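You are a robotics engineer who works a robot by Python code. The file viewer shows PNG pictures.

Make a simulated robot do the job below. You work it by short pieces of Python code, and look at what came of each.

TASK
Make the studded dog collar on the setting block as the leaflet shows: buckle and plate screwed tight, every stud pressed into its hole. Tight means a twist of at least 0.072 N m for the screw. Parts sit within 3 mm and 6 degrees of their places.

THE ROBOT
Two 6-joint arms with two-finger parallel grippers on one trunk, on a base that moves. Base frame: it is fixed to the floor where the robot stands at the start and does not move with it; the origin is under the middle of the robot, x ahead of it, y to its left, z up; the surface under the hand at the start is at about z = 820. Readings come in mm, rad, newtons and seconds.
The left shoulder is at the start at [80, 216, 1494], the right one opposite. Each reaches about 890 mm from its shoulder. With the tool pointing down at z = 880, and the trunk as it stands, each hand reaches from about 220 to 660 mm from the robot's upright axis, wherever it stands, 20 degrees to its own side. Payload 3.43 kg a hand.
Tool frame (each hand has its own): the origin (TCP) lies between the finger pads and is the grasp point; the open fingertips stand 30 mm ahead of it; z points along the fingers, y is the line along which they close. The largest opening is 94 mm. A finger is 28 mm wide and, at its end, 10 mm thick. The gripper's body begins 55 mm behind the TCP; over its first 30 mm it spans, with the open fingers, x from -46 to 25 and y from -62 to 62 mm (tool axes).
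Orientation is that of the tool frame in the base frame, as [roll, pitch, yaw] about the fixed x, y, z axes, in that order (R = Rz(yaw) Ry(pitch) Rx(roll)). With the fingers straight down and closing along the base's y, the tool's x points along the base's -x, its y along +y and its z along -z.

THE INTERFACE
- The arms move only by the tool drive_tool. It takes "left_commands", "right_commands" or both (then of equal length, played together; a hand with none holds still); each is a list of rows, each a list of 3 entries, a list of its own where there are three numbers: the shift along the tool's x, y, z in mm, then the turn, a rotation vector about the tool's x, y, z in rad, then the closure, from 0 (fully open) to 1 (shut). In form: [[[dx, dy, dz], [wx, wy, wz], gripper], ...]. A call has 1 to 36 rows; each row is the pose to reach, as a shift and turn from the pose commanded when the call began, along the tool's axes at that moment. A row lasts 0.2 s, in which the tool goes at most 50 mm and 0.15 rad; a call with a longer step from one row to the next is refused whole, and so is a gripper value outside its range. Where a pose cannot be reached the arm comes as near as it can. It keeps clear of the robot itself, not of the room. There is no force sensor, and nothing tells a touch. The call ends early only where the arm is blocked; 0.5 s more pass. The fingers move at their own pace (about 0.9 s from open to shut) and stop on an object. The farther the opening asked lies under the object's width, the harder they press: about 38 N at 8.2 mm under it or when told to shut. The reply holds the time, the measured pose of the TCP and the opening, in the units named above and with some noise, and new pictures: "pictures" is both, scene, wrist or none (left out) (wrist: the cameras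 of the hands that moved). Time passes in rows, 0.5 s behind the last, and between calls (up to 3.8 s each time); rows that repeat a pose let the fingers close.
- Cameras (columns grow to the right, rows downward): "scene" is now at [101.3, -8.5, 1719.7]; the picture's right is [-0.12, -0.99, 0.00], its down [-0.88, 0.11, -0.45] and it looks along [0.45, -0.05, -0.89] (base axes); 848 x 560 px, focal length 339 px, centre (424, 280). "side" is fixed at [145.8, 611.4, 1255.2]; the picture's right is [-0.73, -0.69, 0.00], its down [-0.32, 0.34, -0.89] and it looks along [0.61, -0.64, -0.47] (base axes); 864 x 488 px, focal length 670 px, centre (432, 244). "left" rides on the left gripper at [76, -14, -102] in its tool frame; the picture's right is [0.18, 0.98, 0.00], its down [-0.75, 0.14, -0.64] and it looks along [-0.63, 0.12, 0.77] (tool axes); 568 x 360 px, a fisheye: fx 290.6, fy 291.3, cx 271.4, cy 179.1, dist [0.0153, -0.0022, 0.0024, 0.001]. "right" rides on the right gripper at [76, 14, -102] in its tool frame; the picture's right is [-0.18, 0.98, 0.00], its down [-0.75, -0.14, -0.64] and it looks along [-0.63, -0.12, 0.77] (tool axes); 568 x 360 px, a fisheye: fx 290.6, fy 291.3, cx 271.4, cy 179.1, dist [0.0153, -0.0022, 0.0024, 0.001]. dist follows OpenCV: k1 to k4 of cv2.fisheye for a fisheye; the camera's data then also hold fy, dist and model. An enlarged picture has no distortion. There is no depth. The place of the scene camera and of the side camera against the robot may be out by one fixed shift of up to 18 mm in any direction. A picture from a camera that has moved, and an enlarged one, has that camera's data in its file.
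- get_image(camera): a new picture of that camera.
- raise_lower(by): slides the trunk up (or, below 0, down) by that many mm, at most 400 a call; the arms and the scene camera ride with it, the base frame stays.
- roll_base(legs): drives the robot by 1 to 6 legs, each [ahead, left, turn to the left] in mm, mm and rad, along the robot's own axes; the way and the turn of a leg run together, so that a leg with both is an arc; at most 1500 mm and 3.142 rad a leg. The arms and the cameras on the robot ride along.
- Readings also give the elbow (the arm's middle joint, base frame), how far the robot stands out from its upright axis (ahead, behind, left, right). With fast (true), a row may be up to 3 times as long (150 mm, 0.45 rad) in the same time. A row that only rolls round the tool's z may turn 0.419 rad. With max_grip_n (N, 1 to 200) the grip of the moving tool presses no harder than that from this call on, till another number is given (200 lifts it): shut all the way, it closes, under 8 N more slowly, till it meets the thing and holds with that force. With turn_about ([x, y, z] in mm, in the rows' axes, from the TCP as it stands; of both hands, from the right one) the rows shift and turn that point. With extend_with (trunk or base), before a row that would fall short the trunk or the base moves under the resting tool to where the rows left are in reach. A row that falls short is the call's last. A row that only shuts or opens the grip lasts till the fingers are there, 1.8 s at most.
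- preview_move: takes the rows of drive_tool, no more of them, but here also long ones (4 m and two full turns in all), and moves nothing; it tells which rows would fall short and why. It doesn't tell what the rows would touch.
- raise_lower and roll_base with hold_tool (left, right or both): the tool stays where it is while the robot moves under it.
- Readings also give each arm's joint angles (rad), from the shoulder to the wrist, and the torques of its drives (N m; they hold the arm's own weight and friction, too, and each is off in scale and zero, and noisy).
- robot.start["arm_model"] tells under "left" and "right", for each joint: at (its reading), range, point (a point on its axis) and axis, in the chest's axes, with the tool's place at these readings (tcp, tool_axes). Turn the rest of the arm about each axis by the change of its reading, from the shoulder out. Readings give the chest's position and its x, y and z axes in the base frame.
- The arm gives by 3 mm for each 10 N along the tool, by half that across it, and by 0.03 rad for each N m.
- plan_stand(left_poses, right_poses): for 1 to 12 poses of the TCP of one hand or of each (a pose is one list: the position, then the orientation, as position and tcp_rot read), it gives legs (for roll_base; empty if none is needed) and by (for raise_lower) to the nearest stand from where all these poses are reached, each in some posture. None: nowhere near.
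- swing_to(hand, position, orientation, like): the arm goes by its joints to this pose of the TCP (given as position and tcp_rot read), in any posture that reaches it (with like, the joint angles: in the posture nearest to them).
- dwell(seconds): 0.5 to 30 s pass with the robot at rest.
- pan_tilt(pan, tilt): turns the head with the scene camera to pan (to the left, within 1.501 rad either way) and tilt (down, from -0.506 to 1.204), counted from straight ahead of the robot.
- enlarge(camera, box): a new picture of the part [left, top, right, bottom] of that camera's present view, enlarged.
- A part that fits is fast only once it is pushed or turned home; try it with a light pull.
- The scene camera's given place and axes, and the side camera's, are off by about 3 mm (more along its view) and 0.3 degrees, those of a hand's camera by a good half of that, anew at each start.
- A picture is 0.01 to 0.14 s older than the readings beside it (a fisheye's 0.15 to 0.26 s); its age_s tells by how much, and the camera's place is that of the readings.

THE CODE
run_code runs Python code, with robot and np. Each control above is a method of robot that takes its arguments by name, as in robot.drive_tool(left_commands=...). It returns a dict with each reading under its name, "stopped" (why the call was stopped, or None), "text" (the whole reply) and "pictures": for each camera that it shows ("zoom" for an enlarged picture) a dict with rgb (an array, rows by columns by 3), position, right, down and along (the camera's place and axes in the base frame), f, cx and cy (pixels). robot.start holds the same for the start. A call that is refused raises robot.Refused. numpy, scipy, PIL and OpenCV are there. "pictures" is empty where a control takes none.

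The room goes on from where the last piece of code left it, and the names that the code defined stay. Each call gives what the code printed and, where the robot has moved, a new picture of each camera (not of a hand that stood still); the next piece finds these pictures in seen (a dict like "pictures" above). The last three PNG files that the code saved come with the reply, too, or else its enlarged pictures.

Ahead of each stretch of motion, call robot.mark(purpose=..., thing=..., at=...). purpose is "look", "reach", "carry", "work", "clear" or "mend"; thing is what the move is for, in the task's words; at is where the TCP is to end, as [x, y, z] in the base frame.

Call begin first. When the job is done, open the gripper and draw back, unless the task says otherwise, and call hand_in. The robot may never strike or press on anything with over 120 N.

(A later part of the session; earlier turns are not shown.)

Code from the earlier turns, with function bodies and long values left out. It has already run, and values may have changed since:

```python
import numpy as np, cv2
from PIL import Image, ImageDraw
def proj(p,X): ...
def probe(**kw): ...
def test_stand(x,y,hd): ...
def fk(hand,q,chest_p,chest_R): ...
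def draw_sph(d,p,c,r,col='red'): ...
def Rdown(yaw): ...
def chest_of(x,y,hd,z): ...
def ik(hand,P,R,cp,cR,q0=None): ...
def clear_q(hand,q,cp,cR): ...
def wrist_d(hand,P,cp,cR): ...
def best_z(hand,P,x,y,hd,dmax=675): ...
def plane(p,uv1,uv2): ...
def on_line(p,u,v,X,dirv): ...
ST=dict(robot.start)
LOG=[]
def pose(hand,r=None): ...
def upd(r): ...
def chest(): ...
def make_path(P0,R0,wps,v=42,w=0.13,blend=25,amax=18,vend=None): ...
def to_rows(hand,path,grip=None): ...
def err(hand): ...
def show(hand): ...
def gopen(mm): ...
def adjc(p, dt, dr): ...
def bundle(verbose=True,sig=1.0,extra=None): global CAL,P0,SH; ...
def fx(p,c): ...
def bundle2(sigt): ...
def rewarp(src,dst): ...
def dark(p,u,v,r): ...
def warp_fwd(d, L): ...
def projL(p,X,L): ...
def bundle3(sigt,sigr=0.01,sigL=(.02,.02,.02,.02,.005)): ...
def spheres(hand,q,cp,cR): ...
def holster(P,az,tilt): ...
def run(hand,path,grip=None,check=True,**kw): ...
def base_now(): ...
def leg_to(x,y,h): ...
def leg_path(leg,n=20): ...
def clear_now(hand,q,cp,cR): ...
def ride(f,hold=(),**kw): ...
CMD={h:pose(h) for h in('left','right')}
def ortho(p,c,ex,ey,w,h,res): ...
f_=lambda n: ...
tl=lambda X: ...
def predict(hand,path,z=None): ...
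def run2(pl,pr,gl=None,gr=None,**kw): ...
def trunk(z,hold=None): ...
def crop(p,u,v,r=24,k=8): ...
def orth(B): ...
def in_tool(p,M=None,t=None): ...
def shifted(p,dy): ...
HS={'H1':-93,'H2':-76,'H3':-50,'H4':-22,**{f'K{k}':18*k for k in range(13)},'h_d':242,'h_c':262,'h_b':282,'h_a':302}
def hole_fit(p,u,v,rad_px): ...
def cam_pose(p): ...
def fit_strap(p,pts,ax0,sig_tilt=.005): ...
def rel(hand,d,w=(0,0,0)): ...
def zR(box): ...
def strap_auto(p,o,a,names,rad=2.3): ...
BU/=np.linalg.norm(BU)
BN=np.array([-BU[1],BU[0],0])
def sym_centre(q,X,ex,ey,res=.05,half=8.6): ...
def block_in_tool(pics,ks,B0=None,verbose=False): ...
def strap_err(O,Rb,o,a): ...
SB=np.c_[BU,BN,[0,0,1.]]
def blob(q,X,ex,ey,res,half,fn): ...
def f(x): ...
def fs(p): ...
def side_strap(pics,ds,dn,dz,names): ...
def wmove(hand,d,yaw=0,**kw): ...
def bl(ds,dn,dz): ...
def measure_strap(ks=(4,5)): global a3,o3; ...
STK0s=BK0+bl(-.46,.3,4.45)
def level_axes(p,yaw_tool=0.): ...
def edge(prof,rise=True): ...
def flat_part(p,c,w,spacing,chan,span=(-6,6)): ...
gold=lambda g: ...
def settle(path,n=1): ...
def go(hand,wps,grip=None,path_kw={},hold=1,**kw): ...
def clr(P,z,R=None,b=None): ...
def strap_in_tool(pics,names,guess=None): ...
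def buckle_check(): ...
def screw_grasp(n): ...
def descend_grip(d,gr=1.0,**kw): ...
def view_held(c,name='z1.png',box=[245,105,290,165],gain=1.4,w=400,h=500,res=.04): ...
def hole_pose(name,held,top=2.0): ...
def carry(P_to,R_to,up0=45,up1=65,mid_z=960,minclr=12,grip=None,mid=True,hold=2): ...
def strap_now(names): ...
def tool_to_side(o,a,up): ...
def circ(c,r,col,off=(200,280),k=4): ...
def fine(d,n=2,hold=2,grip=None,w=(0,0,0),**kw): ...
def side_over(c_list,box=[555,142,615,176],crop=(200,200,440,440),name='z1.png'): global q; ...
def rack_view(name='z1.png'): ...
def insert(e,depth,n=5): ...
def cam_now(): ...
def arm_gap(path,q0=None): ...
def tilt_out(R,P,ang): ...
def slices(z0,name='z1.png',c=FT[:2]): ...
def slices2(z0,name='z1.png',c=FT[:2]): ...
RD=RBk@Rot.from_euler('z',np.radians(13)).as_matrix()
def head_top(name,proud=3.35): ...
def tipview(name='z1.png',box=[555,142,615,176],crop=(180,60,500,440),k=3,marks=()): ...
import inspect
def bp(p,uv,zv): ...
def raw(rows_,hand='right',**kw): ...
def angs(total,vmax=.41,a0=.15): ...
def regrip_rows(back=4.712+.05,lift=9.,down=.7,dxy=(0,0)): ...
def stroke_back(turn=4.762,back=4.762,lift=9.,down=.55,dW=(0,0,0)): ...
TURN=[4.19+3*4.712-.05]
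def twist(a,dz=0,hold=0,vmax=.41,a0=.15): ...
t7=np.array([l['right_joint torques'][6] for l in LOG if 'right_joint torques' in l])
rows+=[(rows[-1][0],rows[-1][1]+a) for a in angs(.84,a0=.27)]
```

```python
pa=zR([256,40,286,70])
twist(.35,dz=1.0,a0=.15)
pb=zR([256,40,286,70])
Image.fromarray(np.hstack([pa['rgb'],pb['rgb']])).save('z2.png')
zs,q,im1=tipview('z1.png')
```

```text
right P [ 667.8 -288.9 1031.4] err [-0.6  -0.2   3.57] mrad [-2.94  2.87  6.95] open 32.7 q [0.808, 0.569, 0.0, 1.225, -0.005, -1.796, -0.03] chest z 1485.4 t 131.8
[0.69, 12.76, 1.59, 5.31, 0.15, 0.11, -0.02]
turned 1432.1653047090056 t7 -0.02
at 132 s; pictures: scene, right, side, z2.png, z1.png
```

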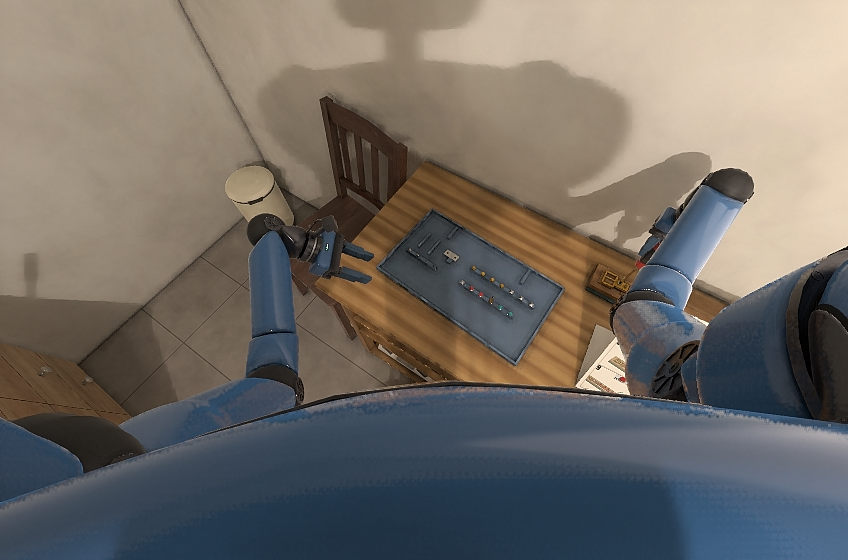

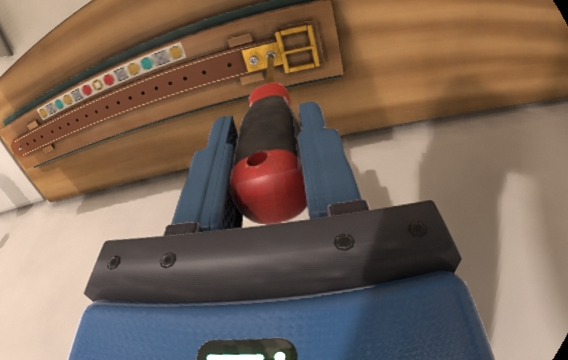

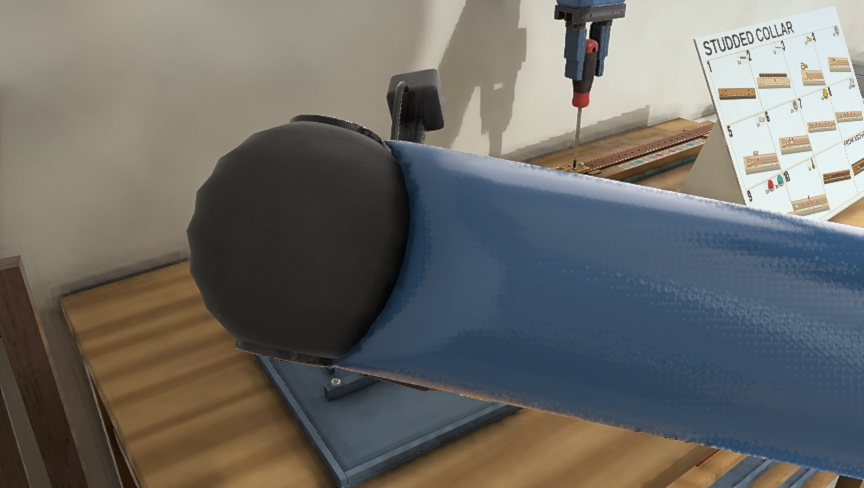

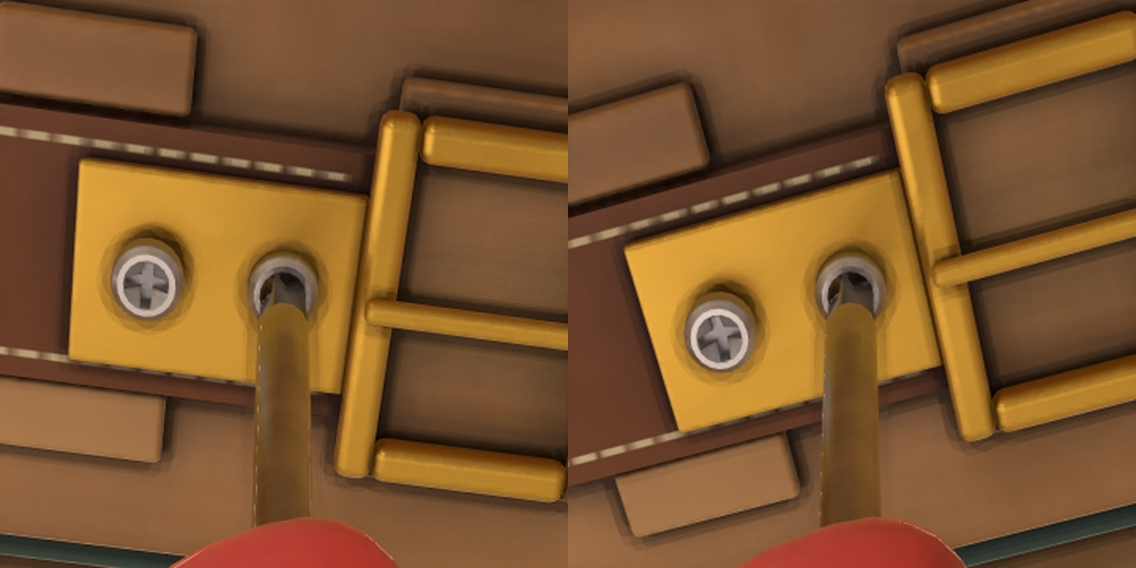

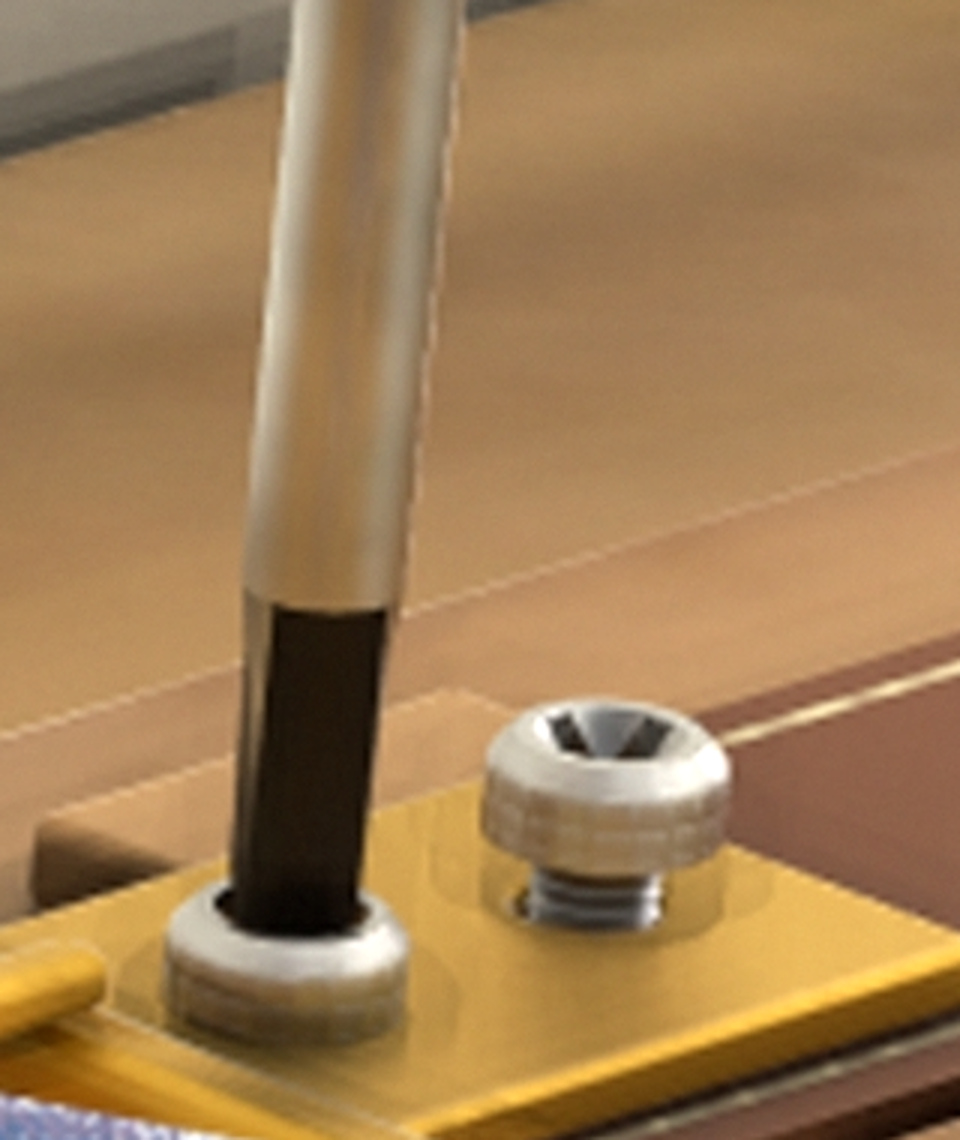

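```python
def stack(cam,box,n=6):
    ps=[robot.enlarge(camera=cam,box=box)['pictures']['zoom'] for i in range(n)]
    p=dict(ps[0]); p['rgb']=np.mean([x['rgb'].astype(np.float32) for x in ps],0).round().astype(np.uint8); return p
def big(im,c,h=60,k=8,g=1.5): 
    return np.array(Image.fromarray(np.clip(im*g,0,255).astype(np.uint8)).crop((c[0]-h,c[1]-h,c[0]+h,c[1]+h)).resize((2*h*k,2*h*k),Image.BICUBIC))
Image.fromarray(np.hstack([big(pa['rgb'],(283,290),45,7),big(pb['rgb'],(283,290),45,7)])).save('z1.png')
print(pa['f'],pa['cx'],pa['cy'])
r=robot.get_image(camera='right'); print(r.keys()); print(r['text'])
```

```text
2118.9 287.1 1246.1
dict_keys(['stopped', 'text', 'taken', 'pictures'])
taken
at 132 s; pictures: z1.png
```

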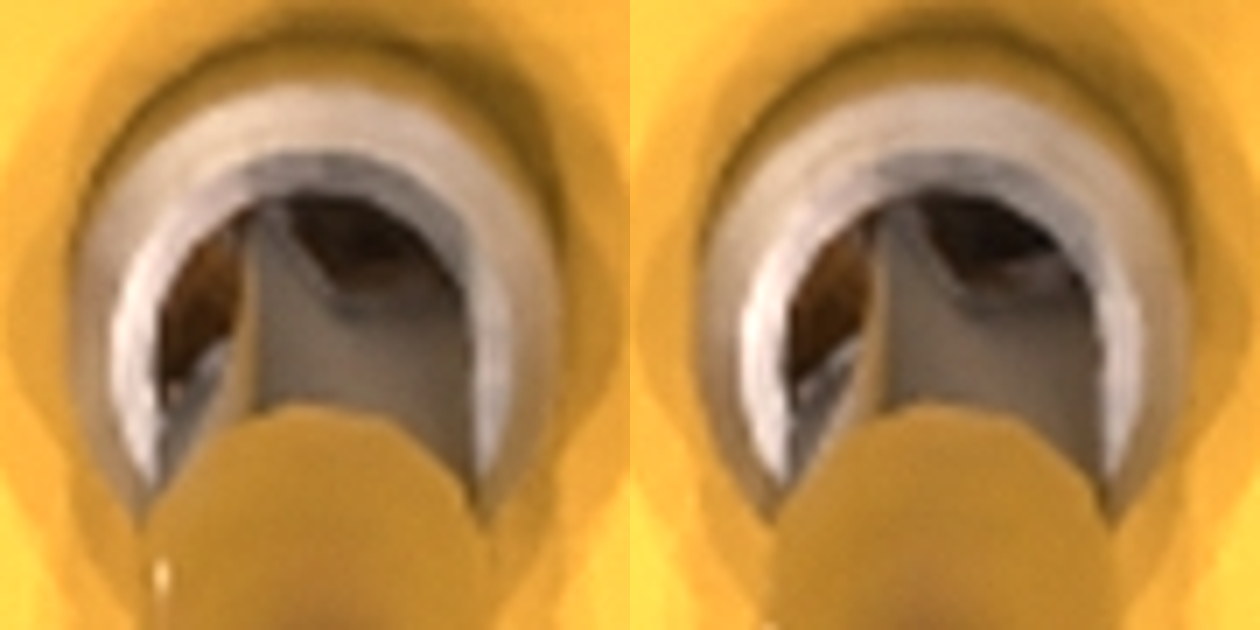

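```python
SBOX=[566,156,590,170]
sa=stack('side',SBOX); pa=stack('right',[256,40,286,70])
rows=[((0,0,3),0),((0,0,5),.04),((0,0,5),.16),((0,0,5),.31),((0,0,5),.44)]
raw(rows); TURN[0]+=.44
def t7s(n=3):
    v=[ST['right_joint torques'][6]]
    for i in range(n): upd(robot.dwell(seconds=.5)); v.append(ST['right_joint torques'][6])
    print('t7',v,'mean over zero',np.mean(v)+.05); return np.mean(v)+.05
t7s(3)
sb=stack('side',SBOX); pb=stack('right',[256,40,286,70])
Image.fromarray(np.hstack([big(pa['rgb'],(283,290),45,7),big(pb['rgb'],(283,290),45,7)])).save('z1.png')
c=tuple(int(x) for x in proj(fs(sa),STK0s+SB@[HS['H1'],0,5])); print(c,sa['rgb'].shape)
Image.fromarray(np.hstack([big(sa['rgb'],c,60,5,1.7),big(sb['rgb'],c,60,5,1.7)])).save('z2.png')
```

```text
right P [ 667.1 -288.9 1031.2] err [-1.3  -0.2   8.37] mrad [-6.09 -0.07  6.93] open 32.7 q [0.808, 0.572, 0.0, 1.216, -0.005, -1.791, 0.408] chest z 1486.6 t 133.2
[0.39, 10.0, 1.65, 2.67, 0.44, 0.9, 0.08]
t7 [0.08, 0.09, 0.08, 0.07] mean over zero 0.13
(371, 325) (488, 864, 3)
at 135 s; pictures: scene, right, side, z1.png, z2.png
```

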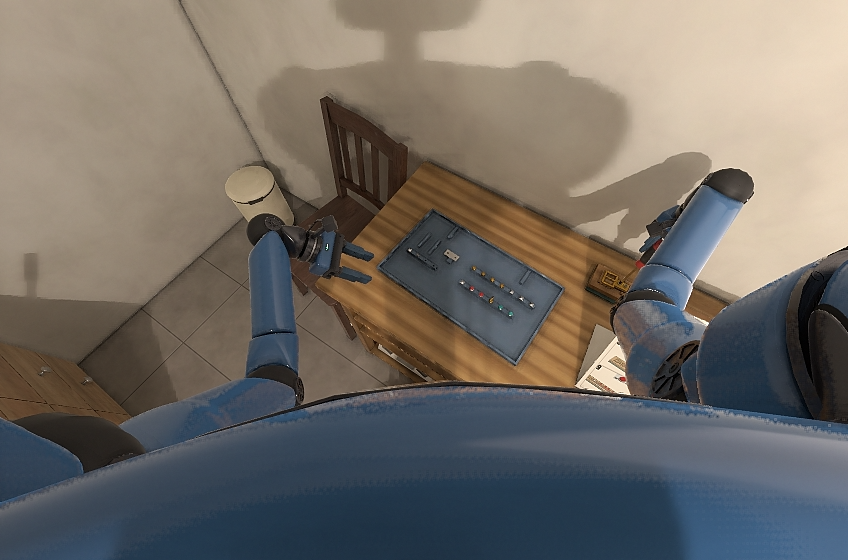

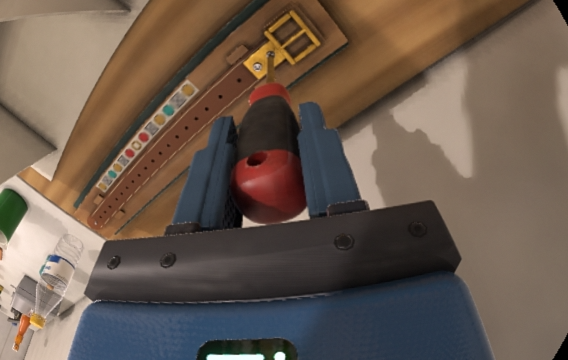

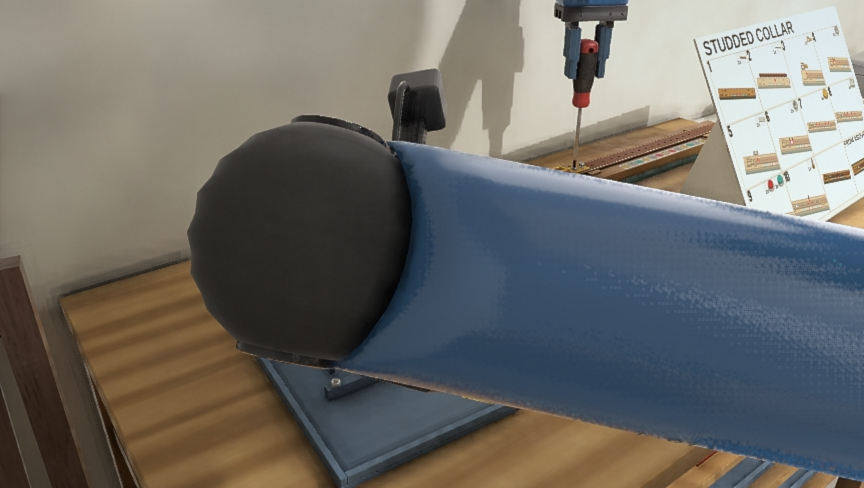

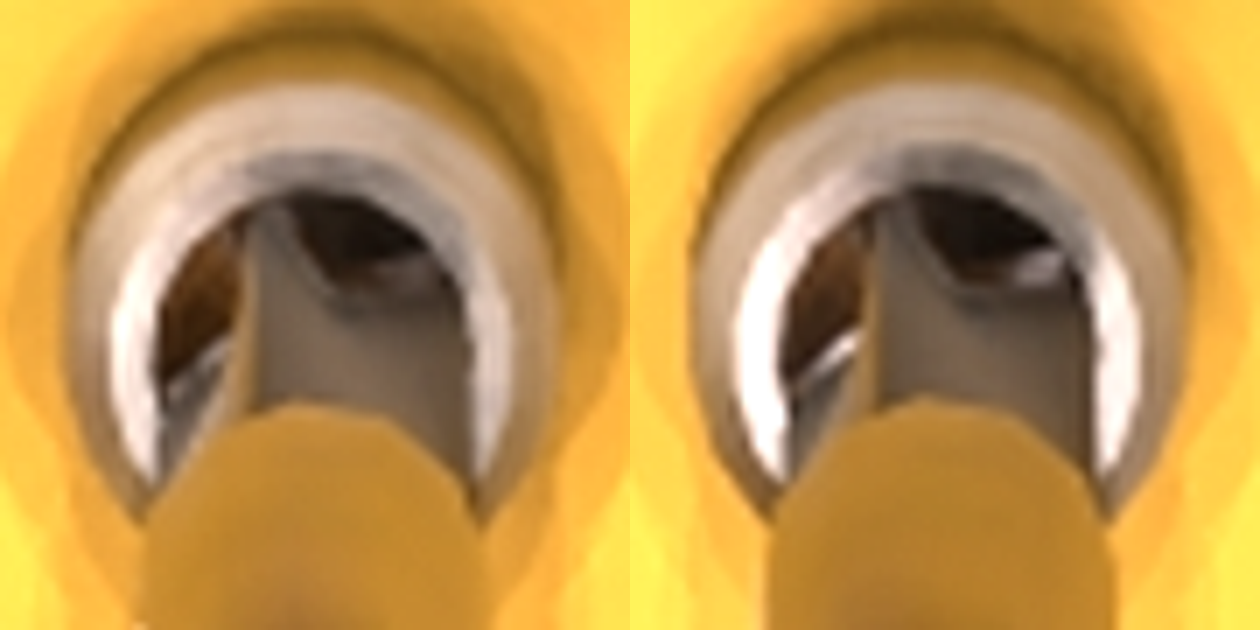

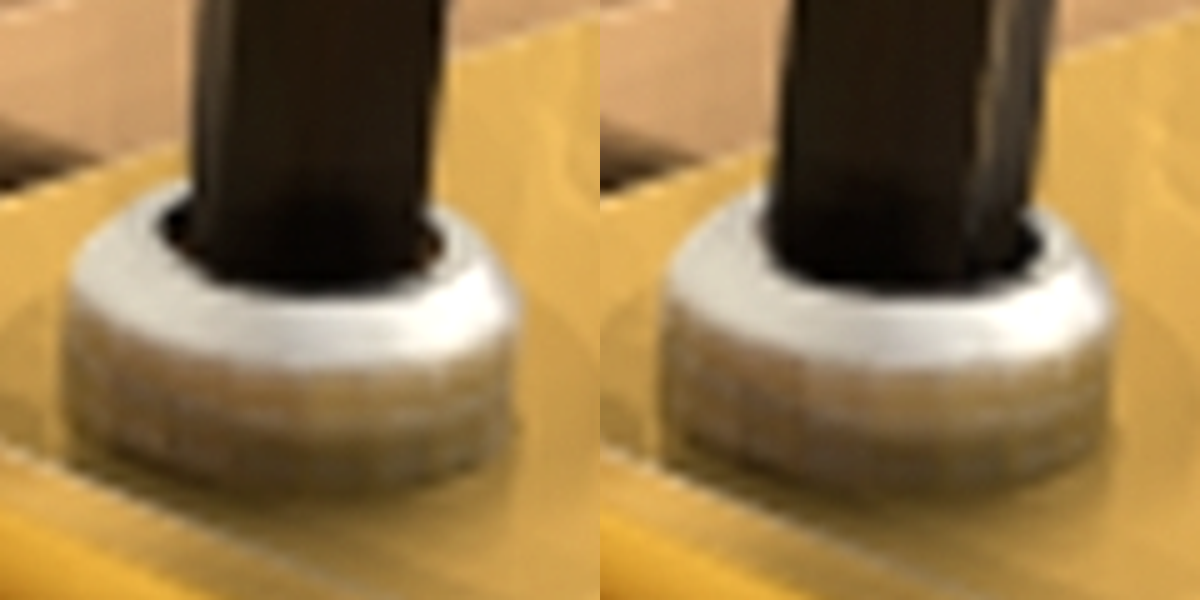

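```python
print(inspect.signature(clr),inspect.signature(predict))
P1=CMD['right'][0].copy(); print(P1)
for nm in ['H2','H3','H4']:
    Pn=P1+(HS[nm]-HS['H1'])*BU
    pr,qq=predict('right',[(P1+(Pn-P1)*t,RD) for t in np.linspace(0,1,5)]); print(nm,pr[-1])
def roll_to(R):
    """roll about the tool's z from the commanded pose to R, nearest to a wanted j7"""
    M=CMD['right'][1].T@R; return np.arctan2(M[1,0],M[0,0])
def next_screw(P_to,back,z_clear):
    P,R=CMD['right']; loc=lambda X:R.T@(np.array(X)-P)
    A=angs(back,a0=.15); n=len(A)
    Pc=np.array([P_to[0],P_to[1],z_clear]); up_=loc([P[0],P[1],z_clear])
    return up_,loc(Pc),loc(P_to),A
P2=P1+17*BU; P2[2]=1033.0
b=roll_to(RD); print(b)
up_,mid,end,A=next_screw(P2,b,1043.); print(up_,mid,end,A)
```

```text
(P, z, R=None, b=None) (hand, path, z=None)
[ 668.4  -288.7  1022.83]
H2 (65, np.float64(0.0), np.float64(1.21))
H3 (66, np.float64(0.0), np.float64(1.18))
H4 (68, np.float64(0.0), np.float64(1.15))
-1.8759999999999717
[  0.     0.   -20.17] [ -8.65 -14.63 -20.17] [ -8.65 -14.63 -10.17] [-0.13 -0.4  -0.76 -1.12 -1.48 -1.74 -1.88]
at 135 s; pictures: none, as the robot has not moved
```

```python
def hop_rows(P_to,back,z_clear):
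    P,R=CMD['right']; loc=lambda X:R.T@(np.array(X)-P)
    up_=loc([P[0],P[1],z_clear]); mid=loc([P_to[0],P_to[1],z_clear]); end=loc(P_to)
    L=np.linalg.norm(mid-up_); sg=np.sign(back)
    rows=[(up_*.55,0),(up_,0)]
    fr=[.55,1] if L<22 else [.3,.75,1]
    rows+=[(up_+(mid-up_)*f,sg*.14*(i+1)) for i,f in enumerate(fr)]
    a=rows[-1][1]; rest=back-a; n=int(np.ceil((abs(rest)-.15)/.41))
    st=np.r_[np.full(n,(abs(rest)-.15)/n),.15]
    rows+=[(mid,a+sg*x) for x in np.cumsum(st)]
    rows+=[(mid+(end-mid)*.3,back),(mid+(end-mid)*.75,back),(end,back)]
    return rows
robot.mark(purpose="work",thing="buckle screw",at=[float(x) for x in P2])
raw(hop_rows(P2,b,1043.))
zs,q,im1=tipview('z1.png')
```

```text
right P [ 665.  -305.7 1036.7] err [-0.45 -0.26  3.7 ] mrad [ -5.33 -12.5    0.13] open 32.7 q [0.84, 0.567, 0.0, 1.244, -0.002, -1.799, -1.491] chest z 1485.7 t 137.5
[-0.14, 12.67, 1.62, 5.21, 0.16, -0.47, -0.07]
at 137 s; pictures: scene, right, side, z1.png
```

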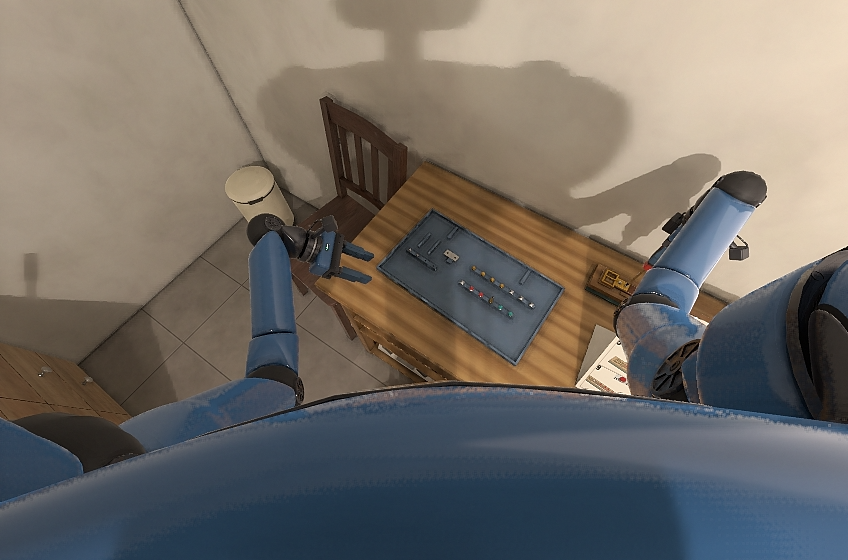

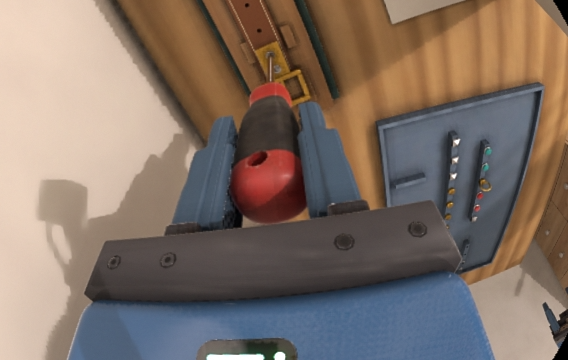

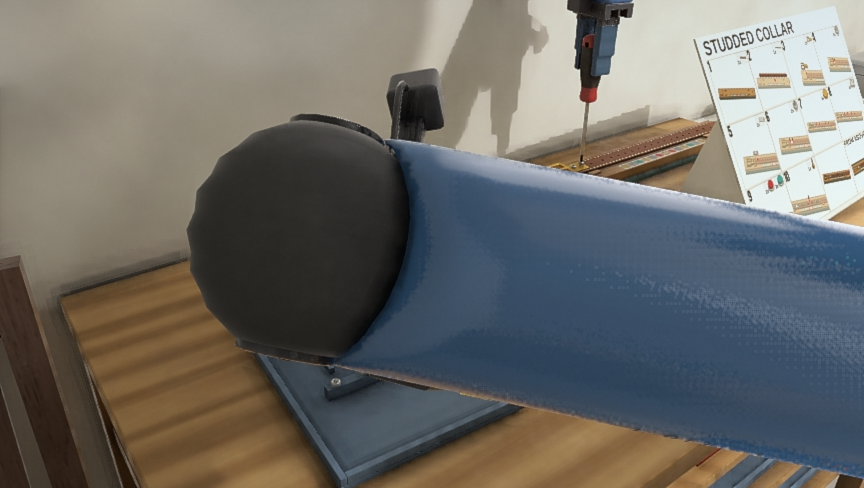

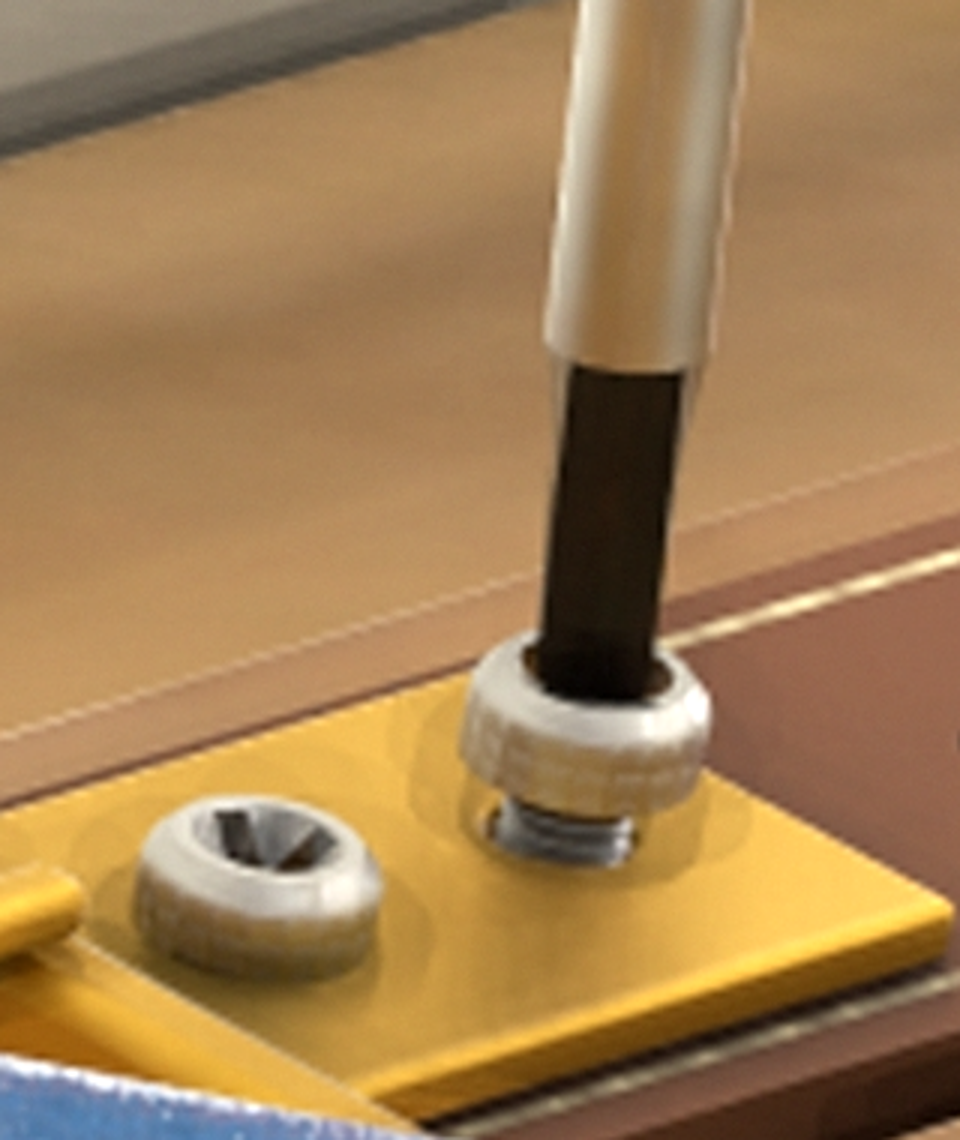

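```python
p=zR([215,10,335,130]); Image.fromarray(p['rgb']).save('z1.png')
zs=robot.enlarge(camera='side',box=[530,105,730,200])['pictures']['zoom']; Image.fromarray(np.clip(zs['rgb']*1.4,0,255).astype(np.uint8)).save('z2.png')
zs=robot.enlarge(camera='side',box=[545,135,625,180])['pictures']['zoom']; Image.fromarray(np.clip(zs['rgb']*1.6,0,255).astype(np.uint8)).save('z3.png')
```

```text
at 137 s; pictures: z1.png, z2.png, z3.png
```

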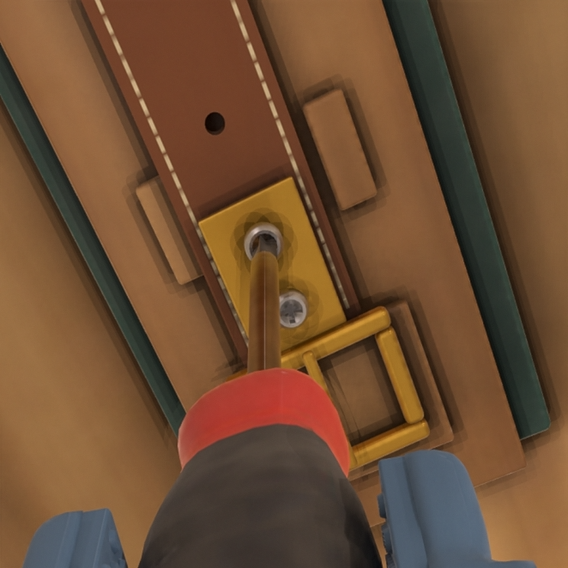

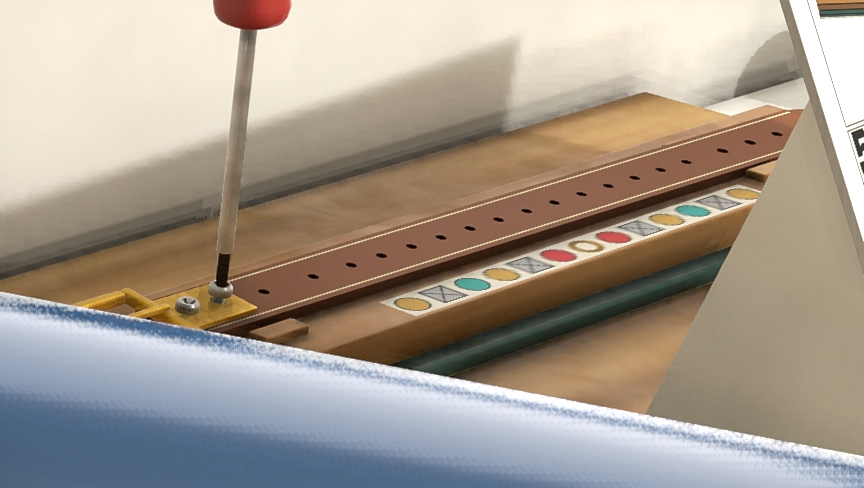

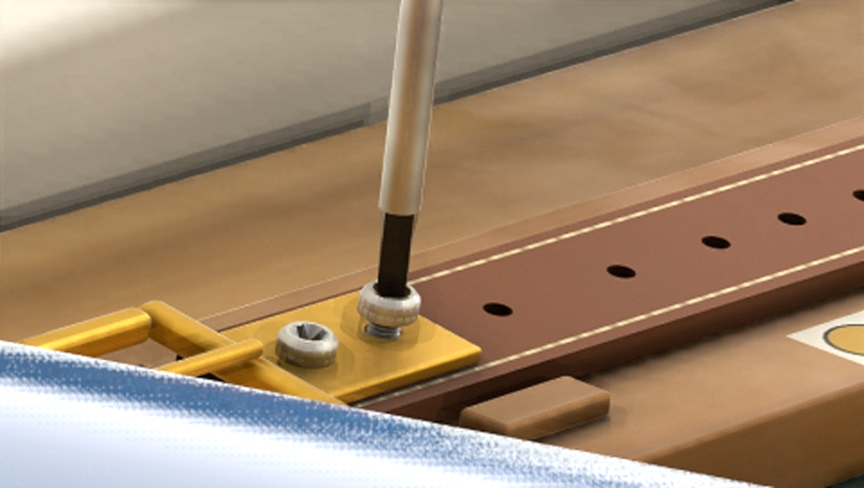

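```python
robot.mark(purpose="mend",thing="strap",at=[float(x) for x in P2-3.5*BN+[0,0,2.8]])
R=CMD['right'][1]
rows=[(R.T@np.array(d),0) for d in [-.5*BN+[0,0,2.2],-2*BN+[0,0,2.8],-3.5*BN+[0,0,2.8],-3.5*BN+[0,0,2.8]]]
raw(rows)
zs,q,im1=tipview('z1.png')
p=zR([215,10,335,130]); Image.fromarray(p['rgb']).save('z2.png')
```

```text
right P [ 663.1 -306.  1036.6] err [ 1.09 -1.16  0.8 ] mrad [ -7.69 -18.02   0.13] open 32.7 q [0.841, 0.557, 0.0, 1.267, 0.0, -1.805, -1.492] chest z 1486.9 t 138.3
[0.36, 14.49, 1.79, 5.86, 0.12, -1.0, -0.09]
at 138 s; pictures: scene, side, z1.png, z2.png
```

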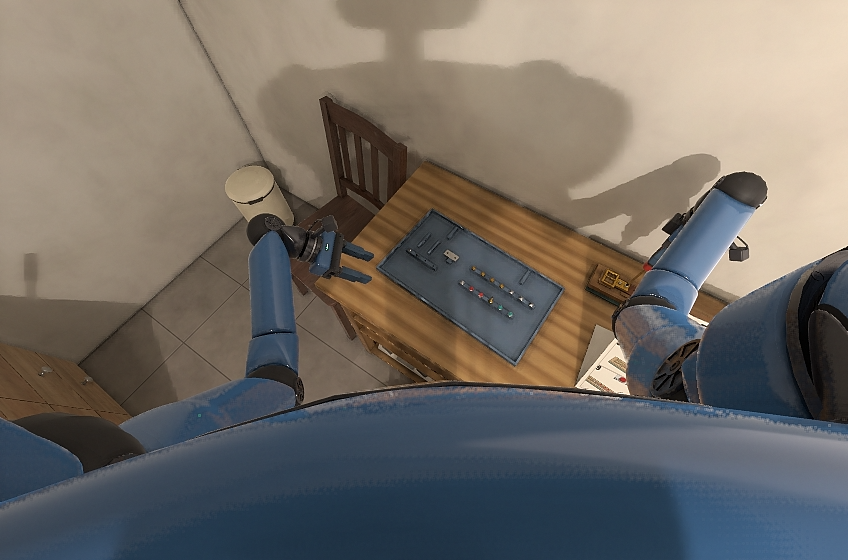

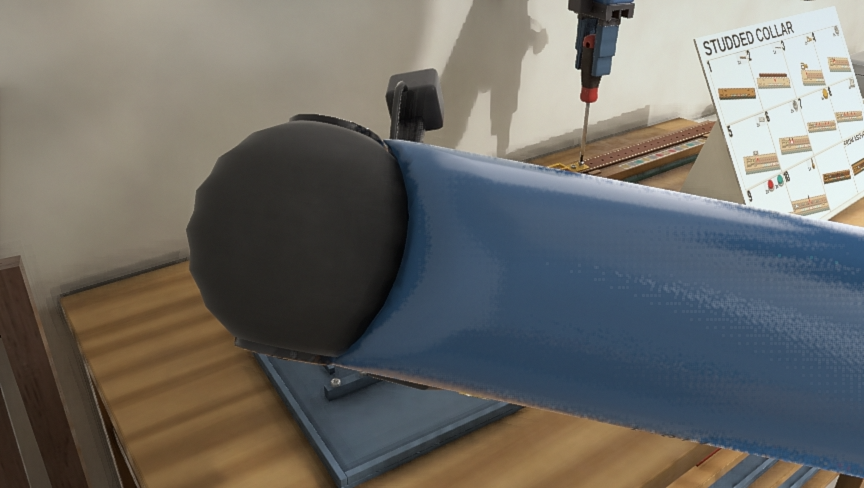

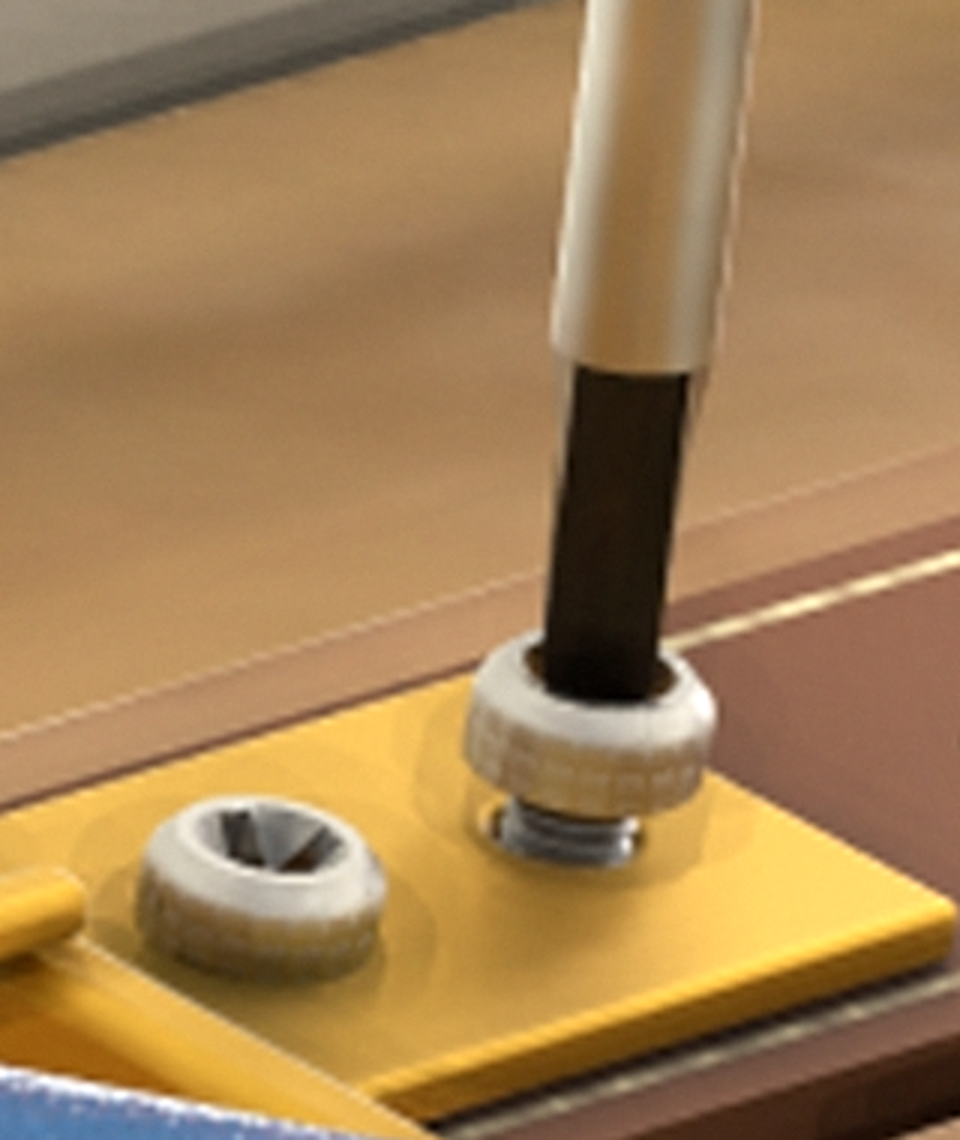

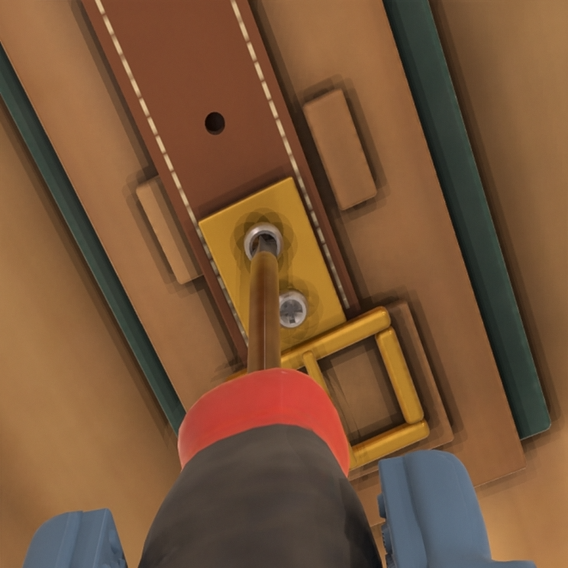

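```python
R=CMD['right'][1]
rows=[(R.T@np.array(d),0) for d in [-.5*BN+[0,0,.8],-1.2*BN+[0,0,1.2],-1.2*BN+[0,0,1.2]]]
raw(rows)
zs,q,im1=tipview('z1.png')
p=zR([215,10,335,130]); Image.fromarray(p['rgb']).save('z2.png')
```

```text
right P [ 662.2 -305.8 1033.7] err [ 1.37 -1.17 -3.3 ] mrad [ -4.54 -18.28   0.1 ] open 32.7 q [0.843, 0.55, 0.0, 1.274, 0.002, -1.806, -1.492] chest z 1485.0 t 139.4
[0.47, 15.23, 1.64, 7.32, 0.11, -1.12, -0.09]
at 139 s; pictures: scene, side, z1.png, z2.png
```

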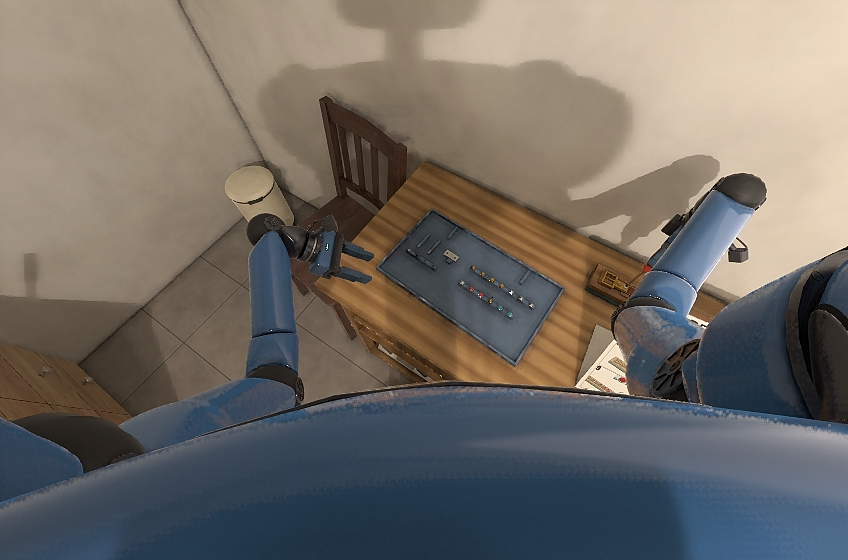

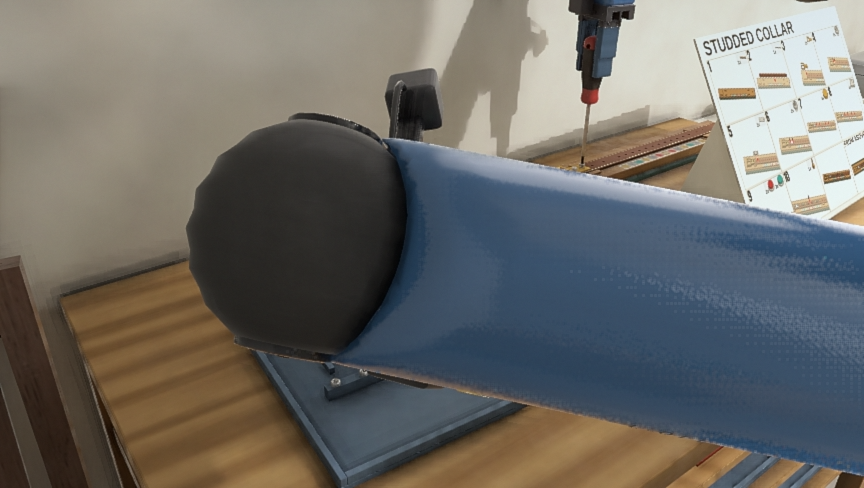

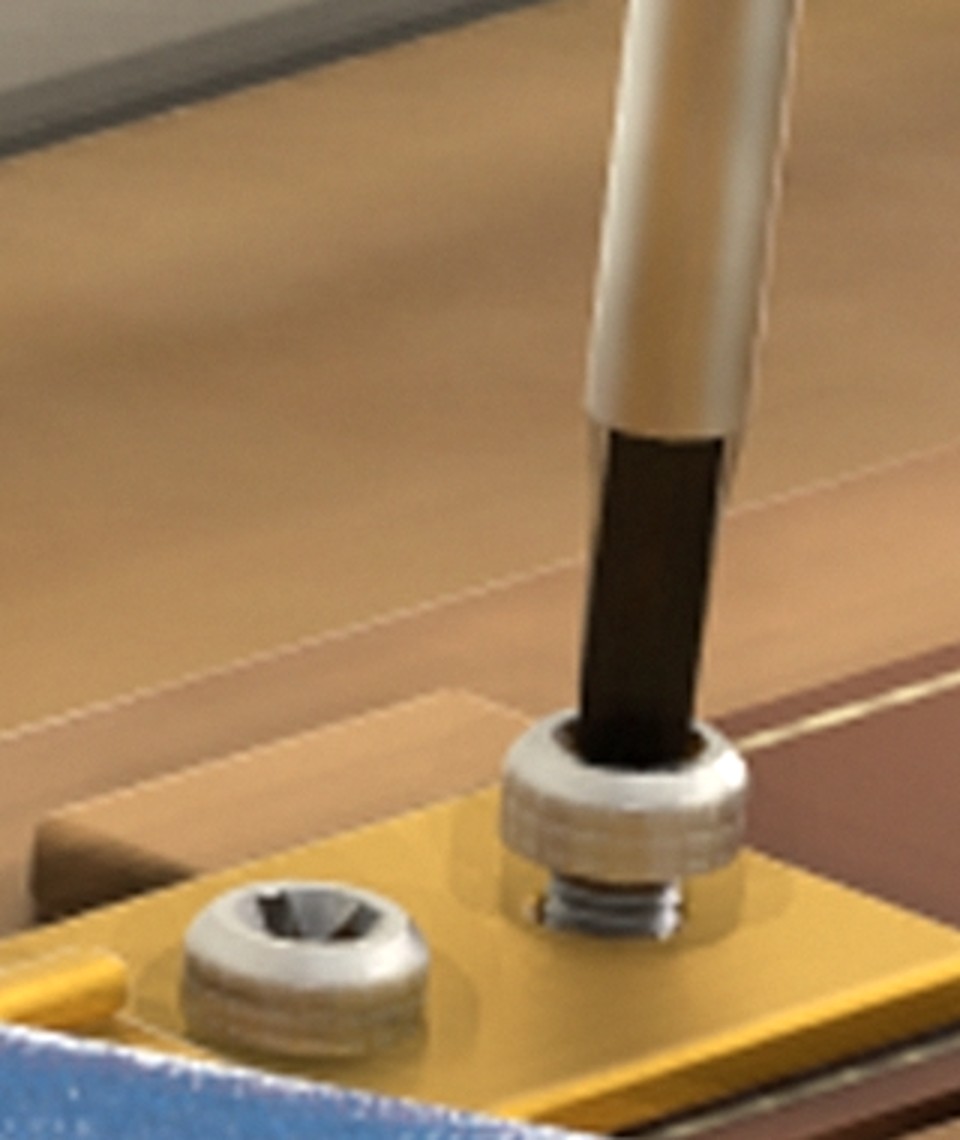

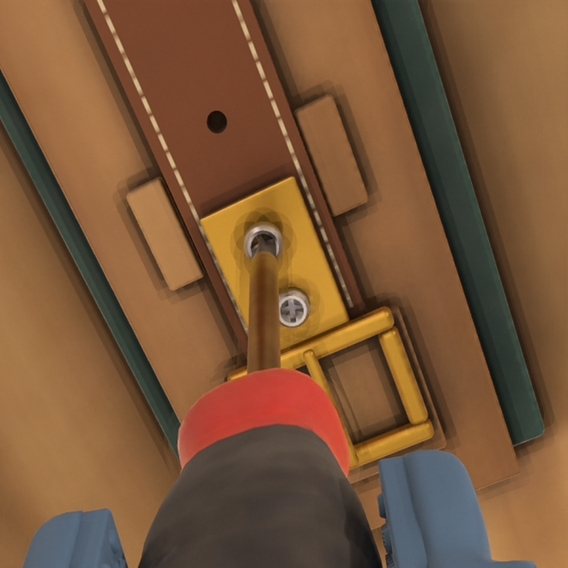

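```python
robot.mark(purpose="work",thing="buckle screw",at=[float(x) for x in P2])
def stroke_back(turn=4.762,back=4.762,lift=9.,down=.6,dW=(0,0,0),pre=None):
    R=CMD['right'][1]; d0=R.T@np.array(dW,float); d0[2]=0; o_=np.zeros(3); rows=[]
    if pre is not None: o_=R.T@(np.array(pre)-CMD['right'][0]); rows=[(o_*.7,0),(o_,0)]
    rows+=[(o_,a) for a in angs(turn)]
    A=angs(-(back-.05))-.05; z=np.array([0,0,1.])
    rows+=[(o_-z*lift*.5,turn-.05),(o_-z*lift,turn-.05)]+[(o_-z*lift,turn+a) for a in A]
    rows+=[(o_+d0-z*lift*.45,turn-back),(o_+d0+z*down,turn-back)]
    return rows
raw(stroke_back(turn=4.32,pre=P2)); TURN=[4.32-.05]
zs,q,im1=tipview('z1.png')
```

```text
right P [ 665.5 -306.9 1033.6] err [ 0.05 -1.46  1.2 ] mrad [-2.89 -2.71  2.13] open 32.7 q [0.841, 0.576, 0.0, 1.222, -0.002, -1.798, -1.936] chest z 1487.4 t 146.3
[0.04, 15.42, 1.73, 7.23, -0.04, 0.18, -0.04]
at 146 s; pictures: scene, right, side, z1.png
```

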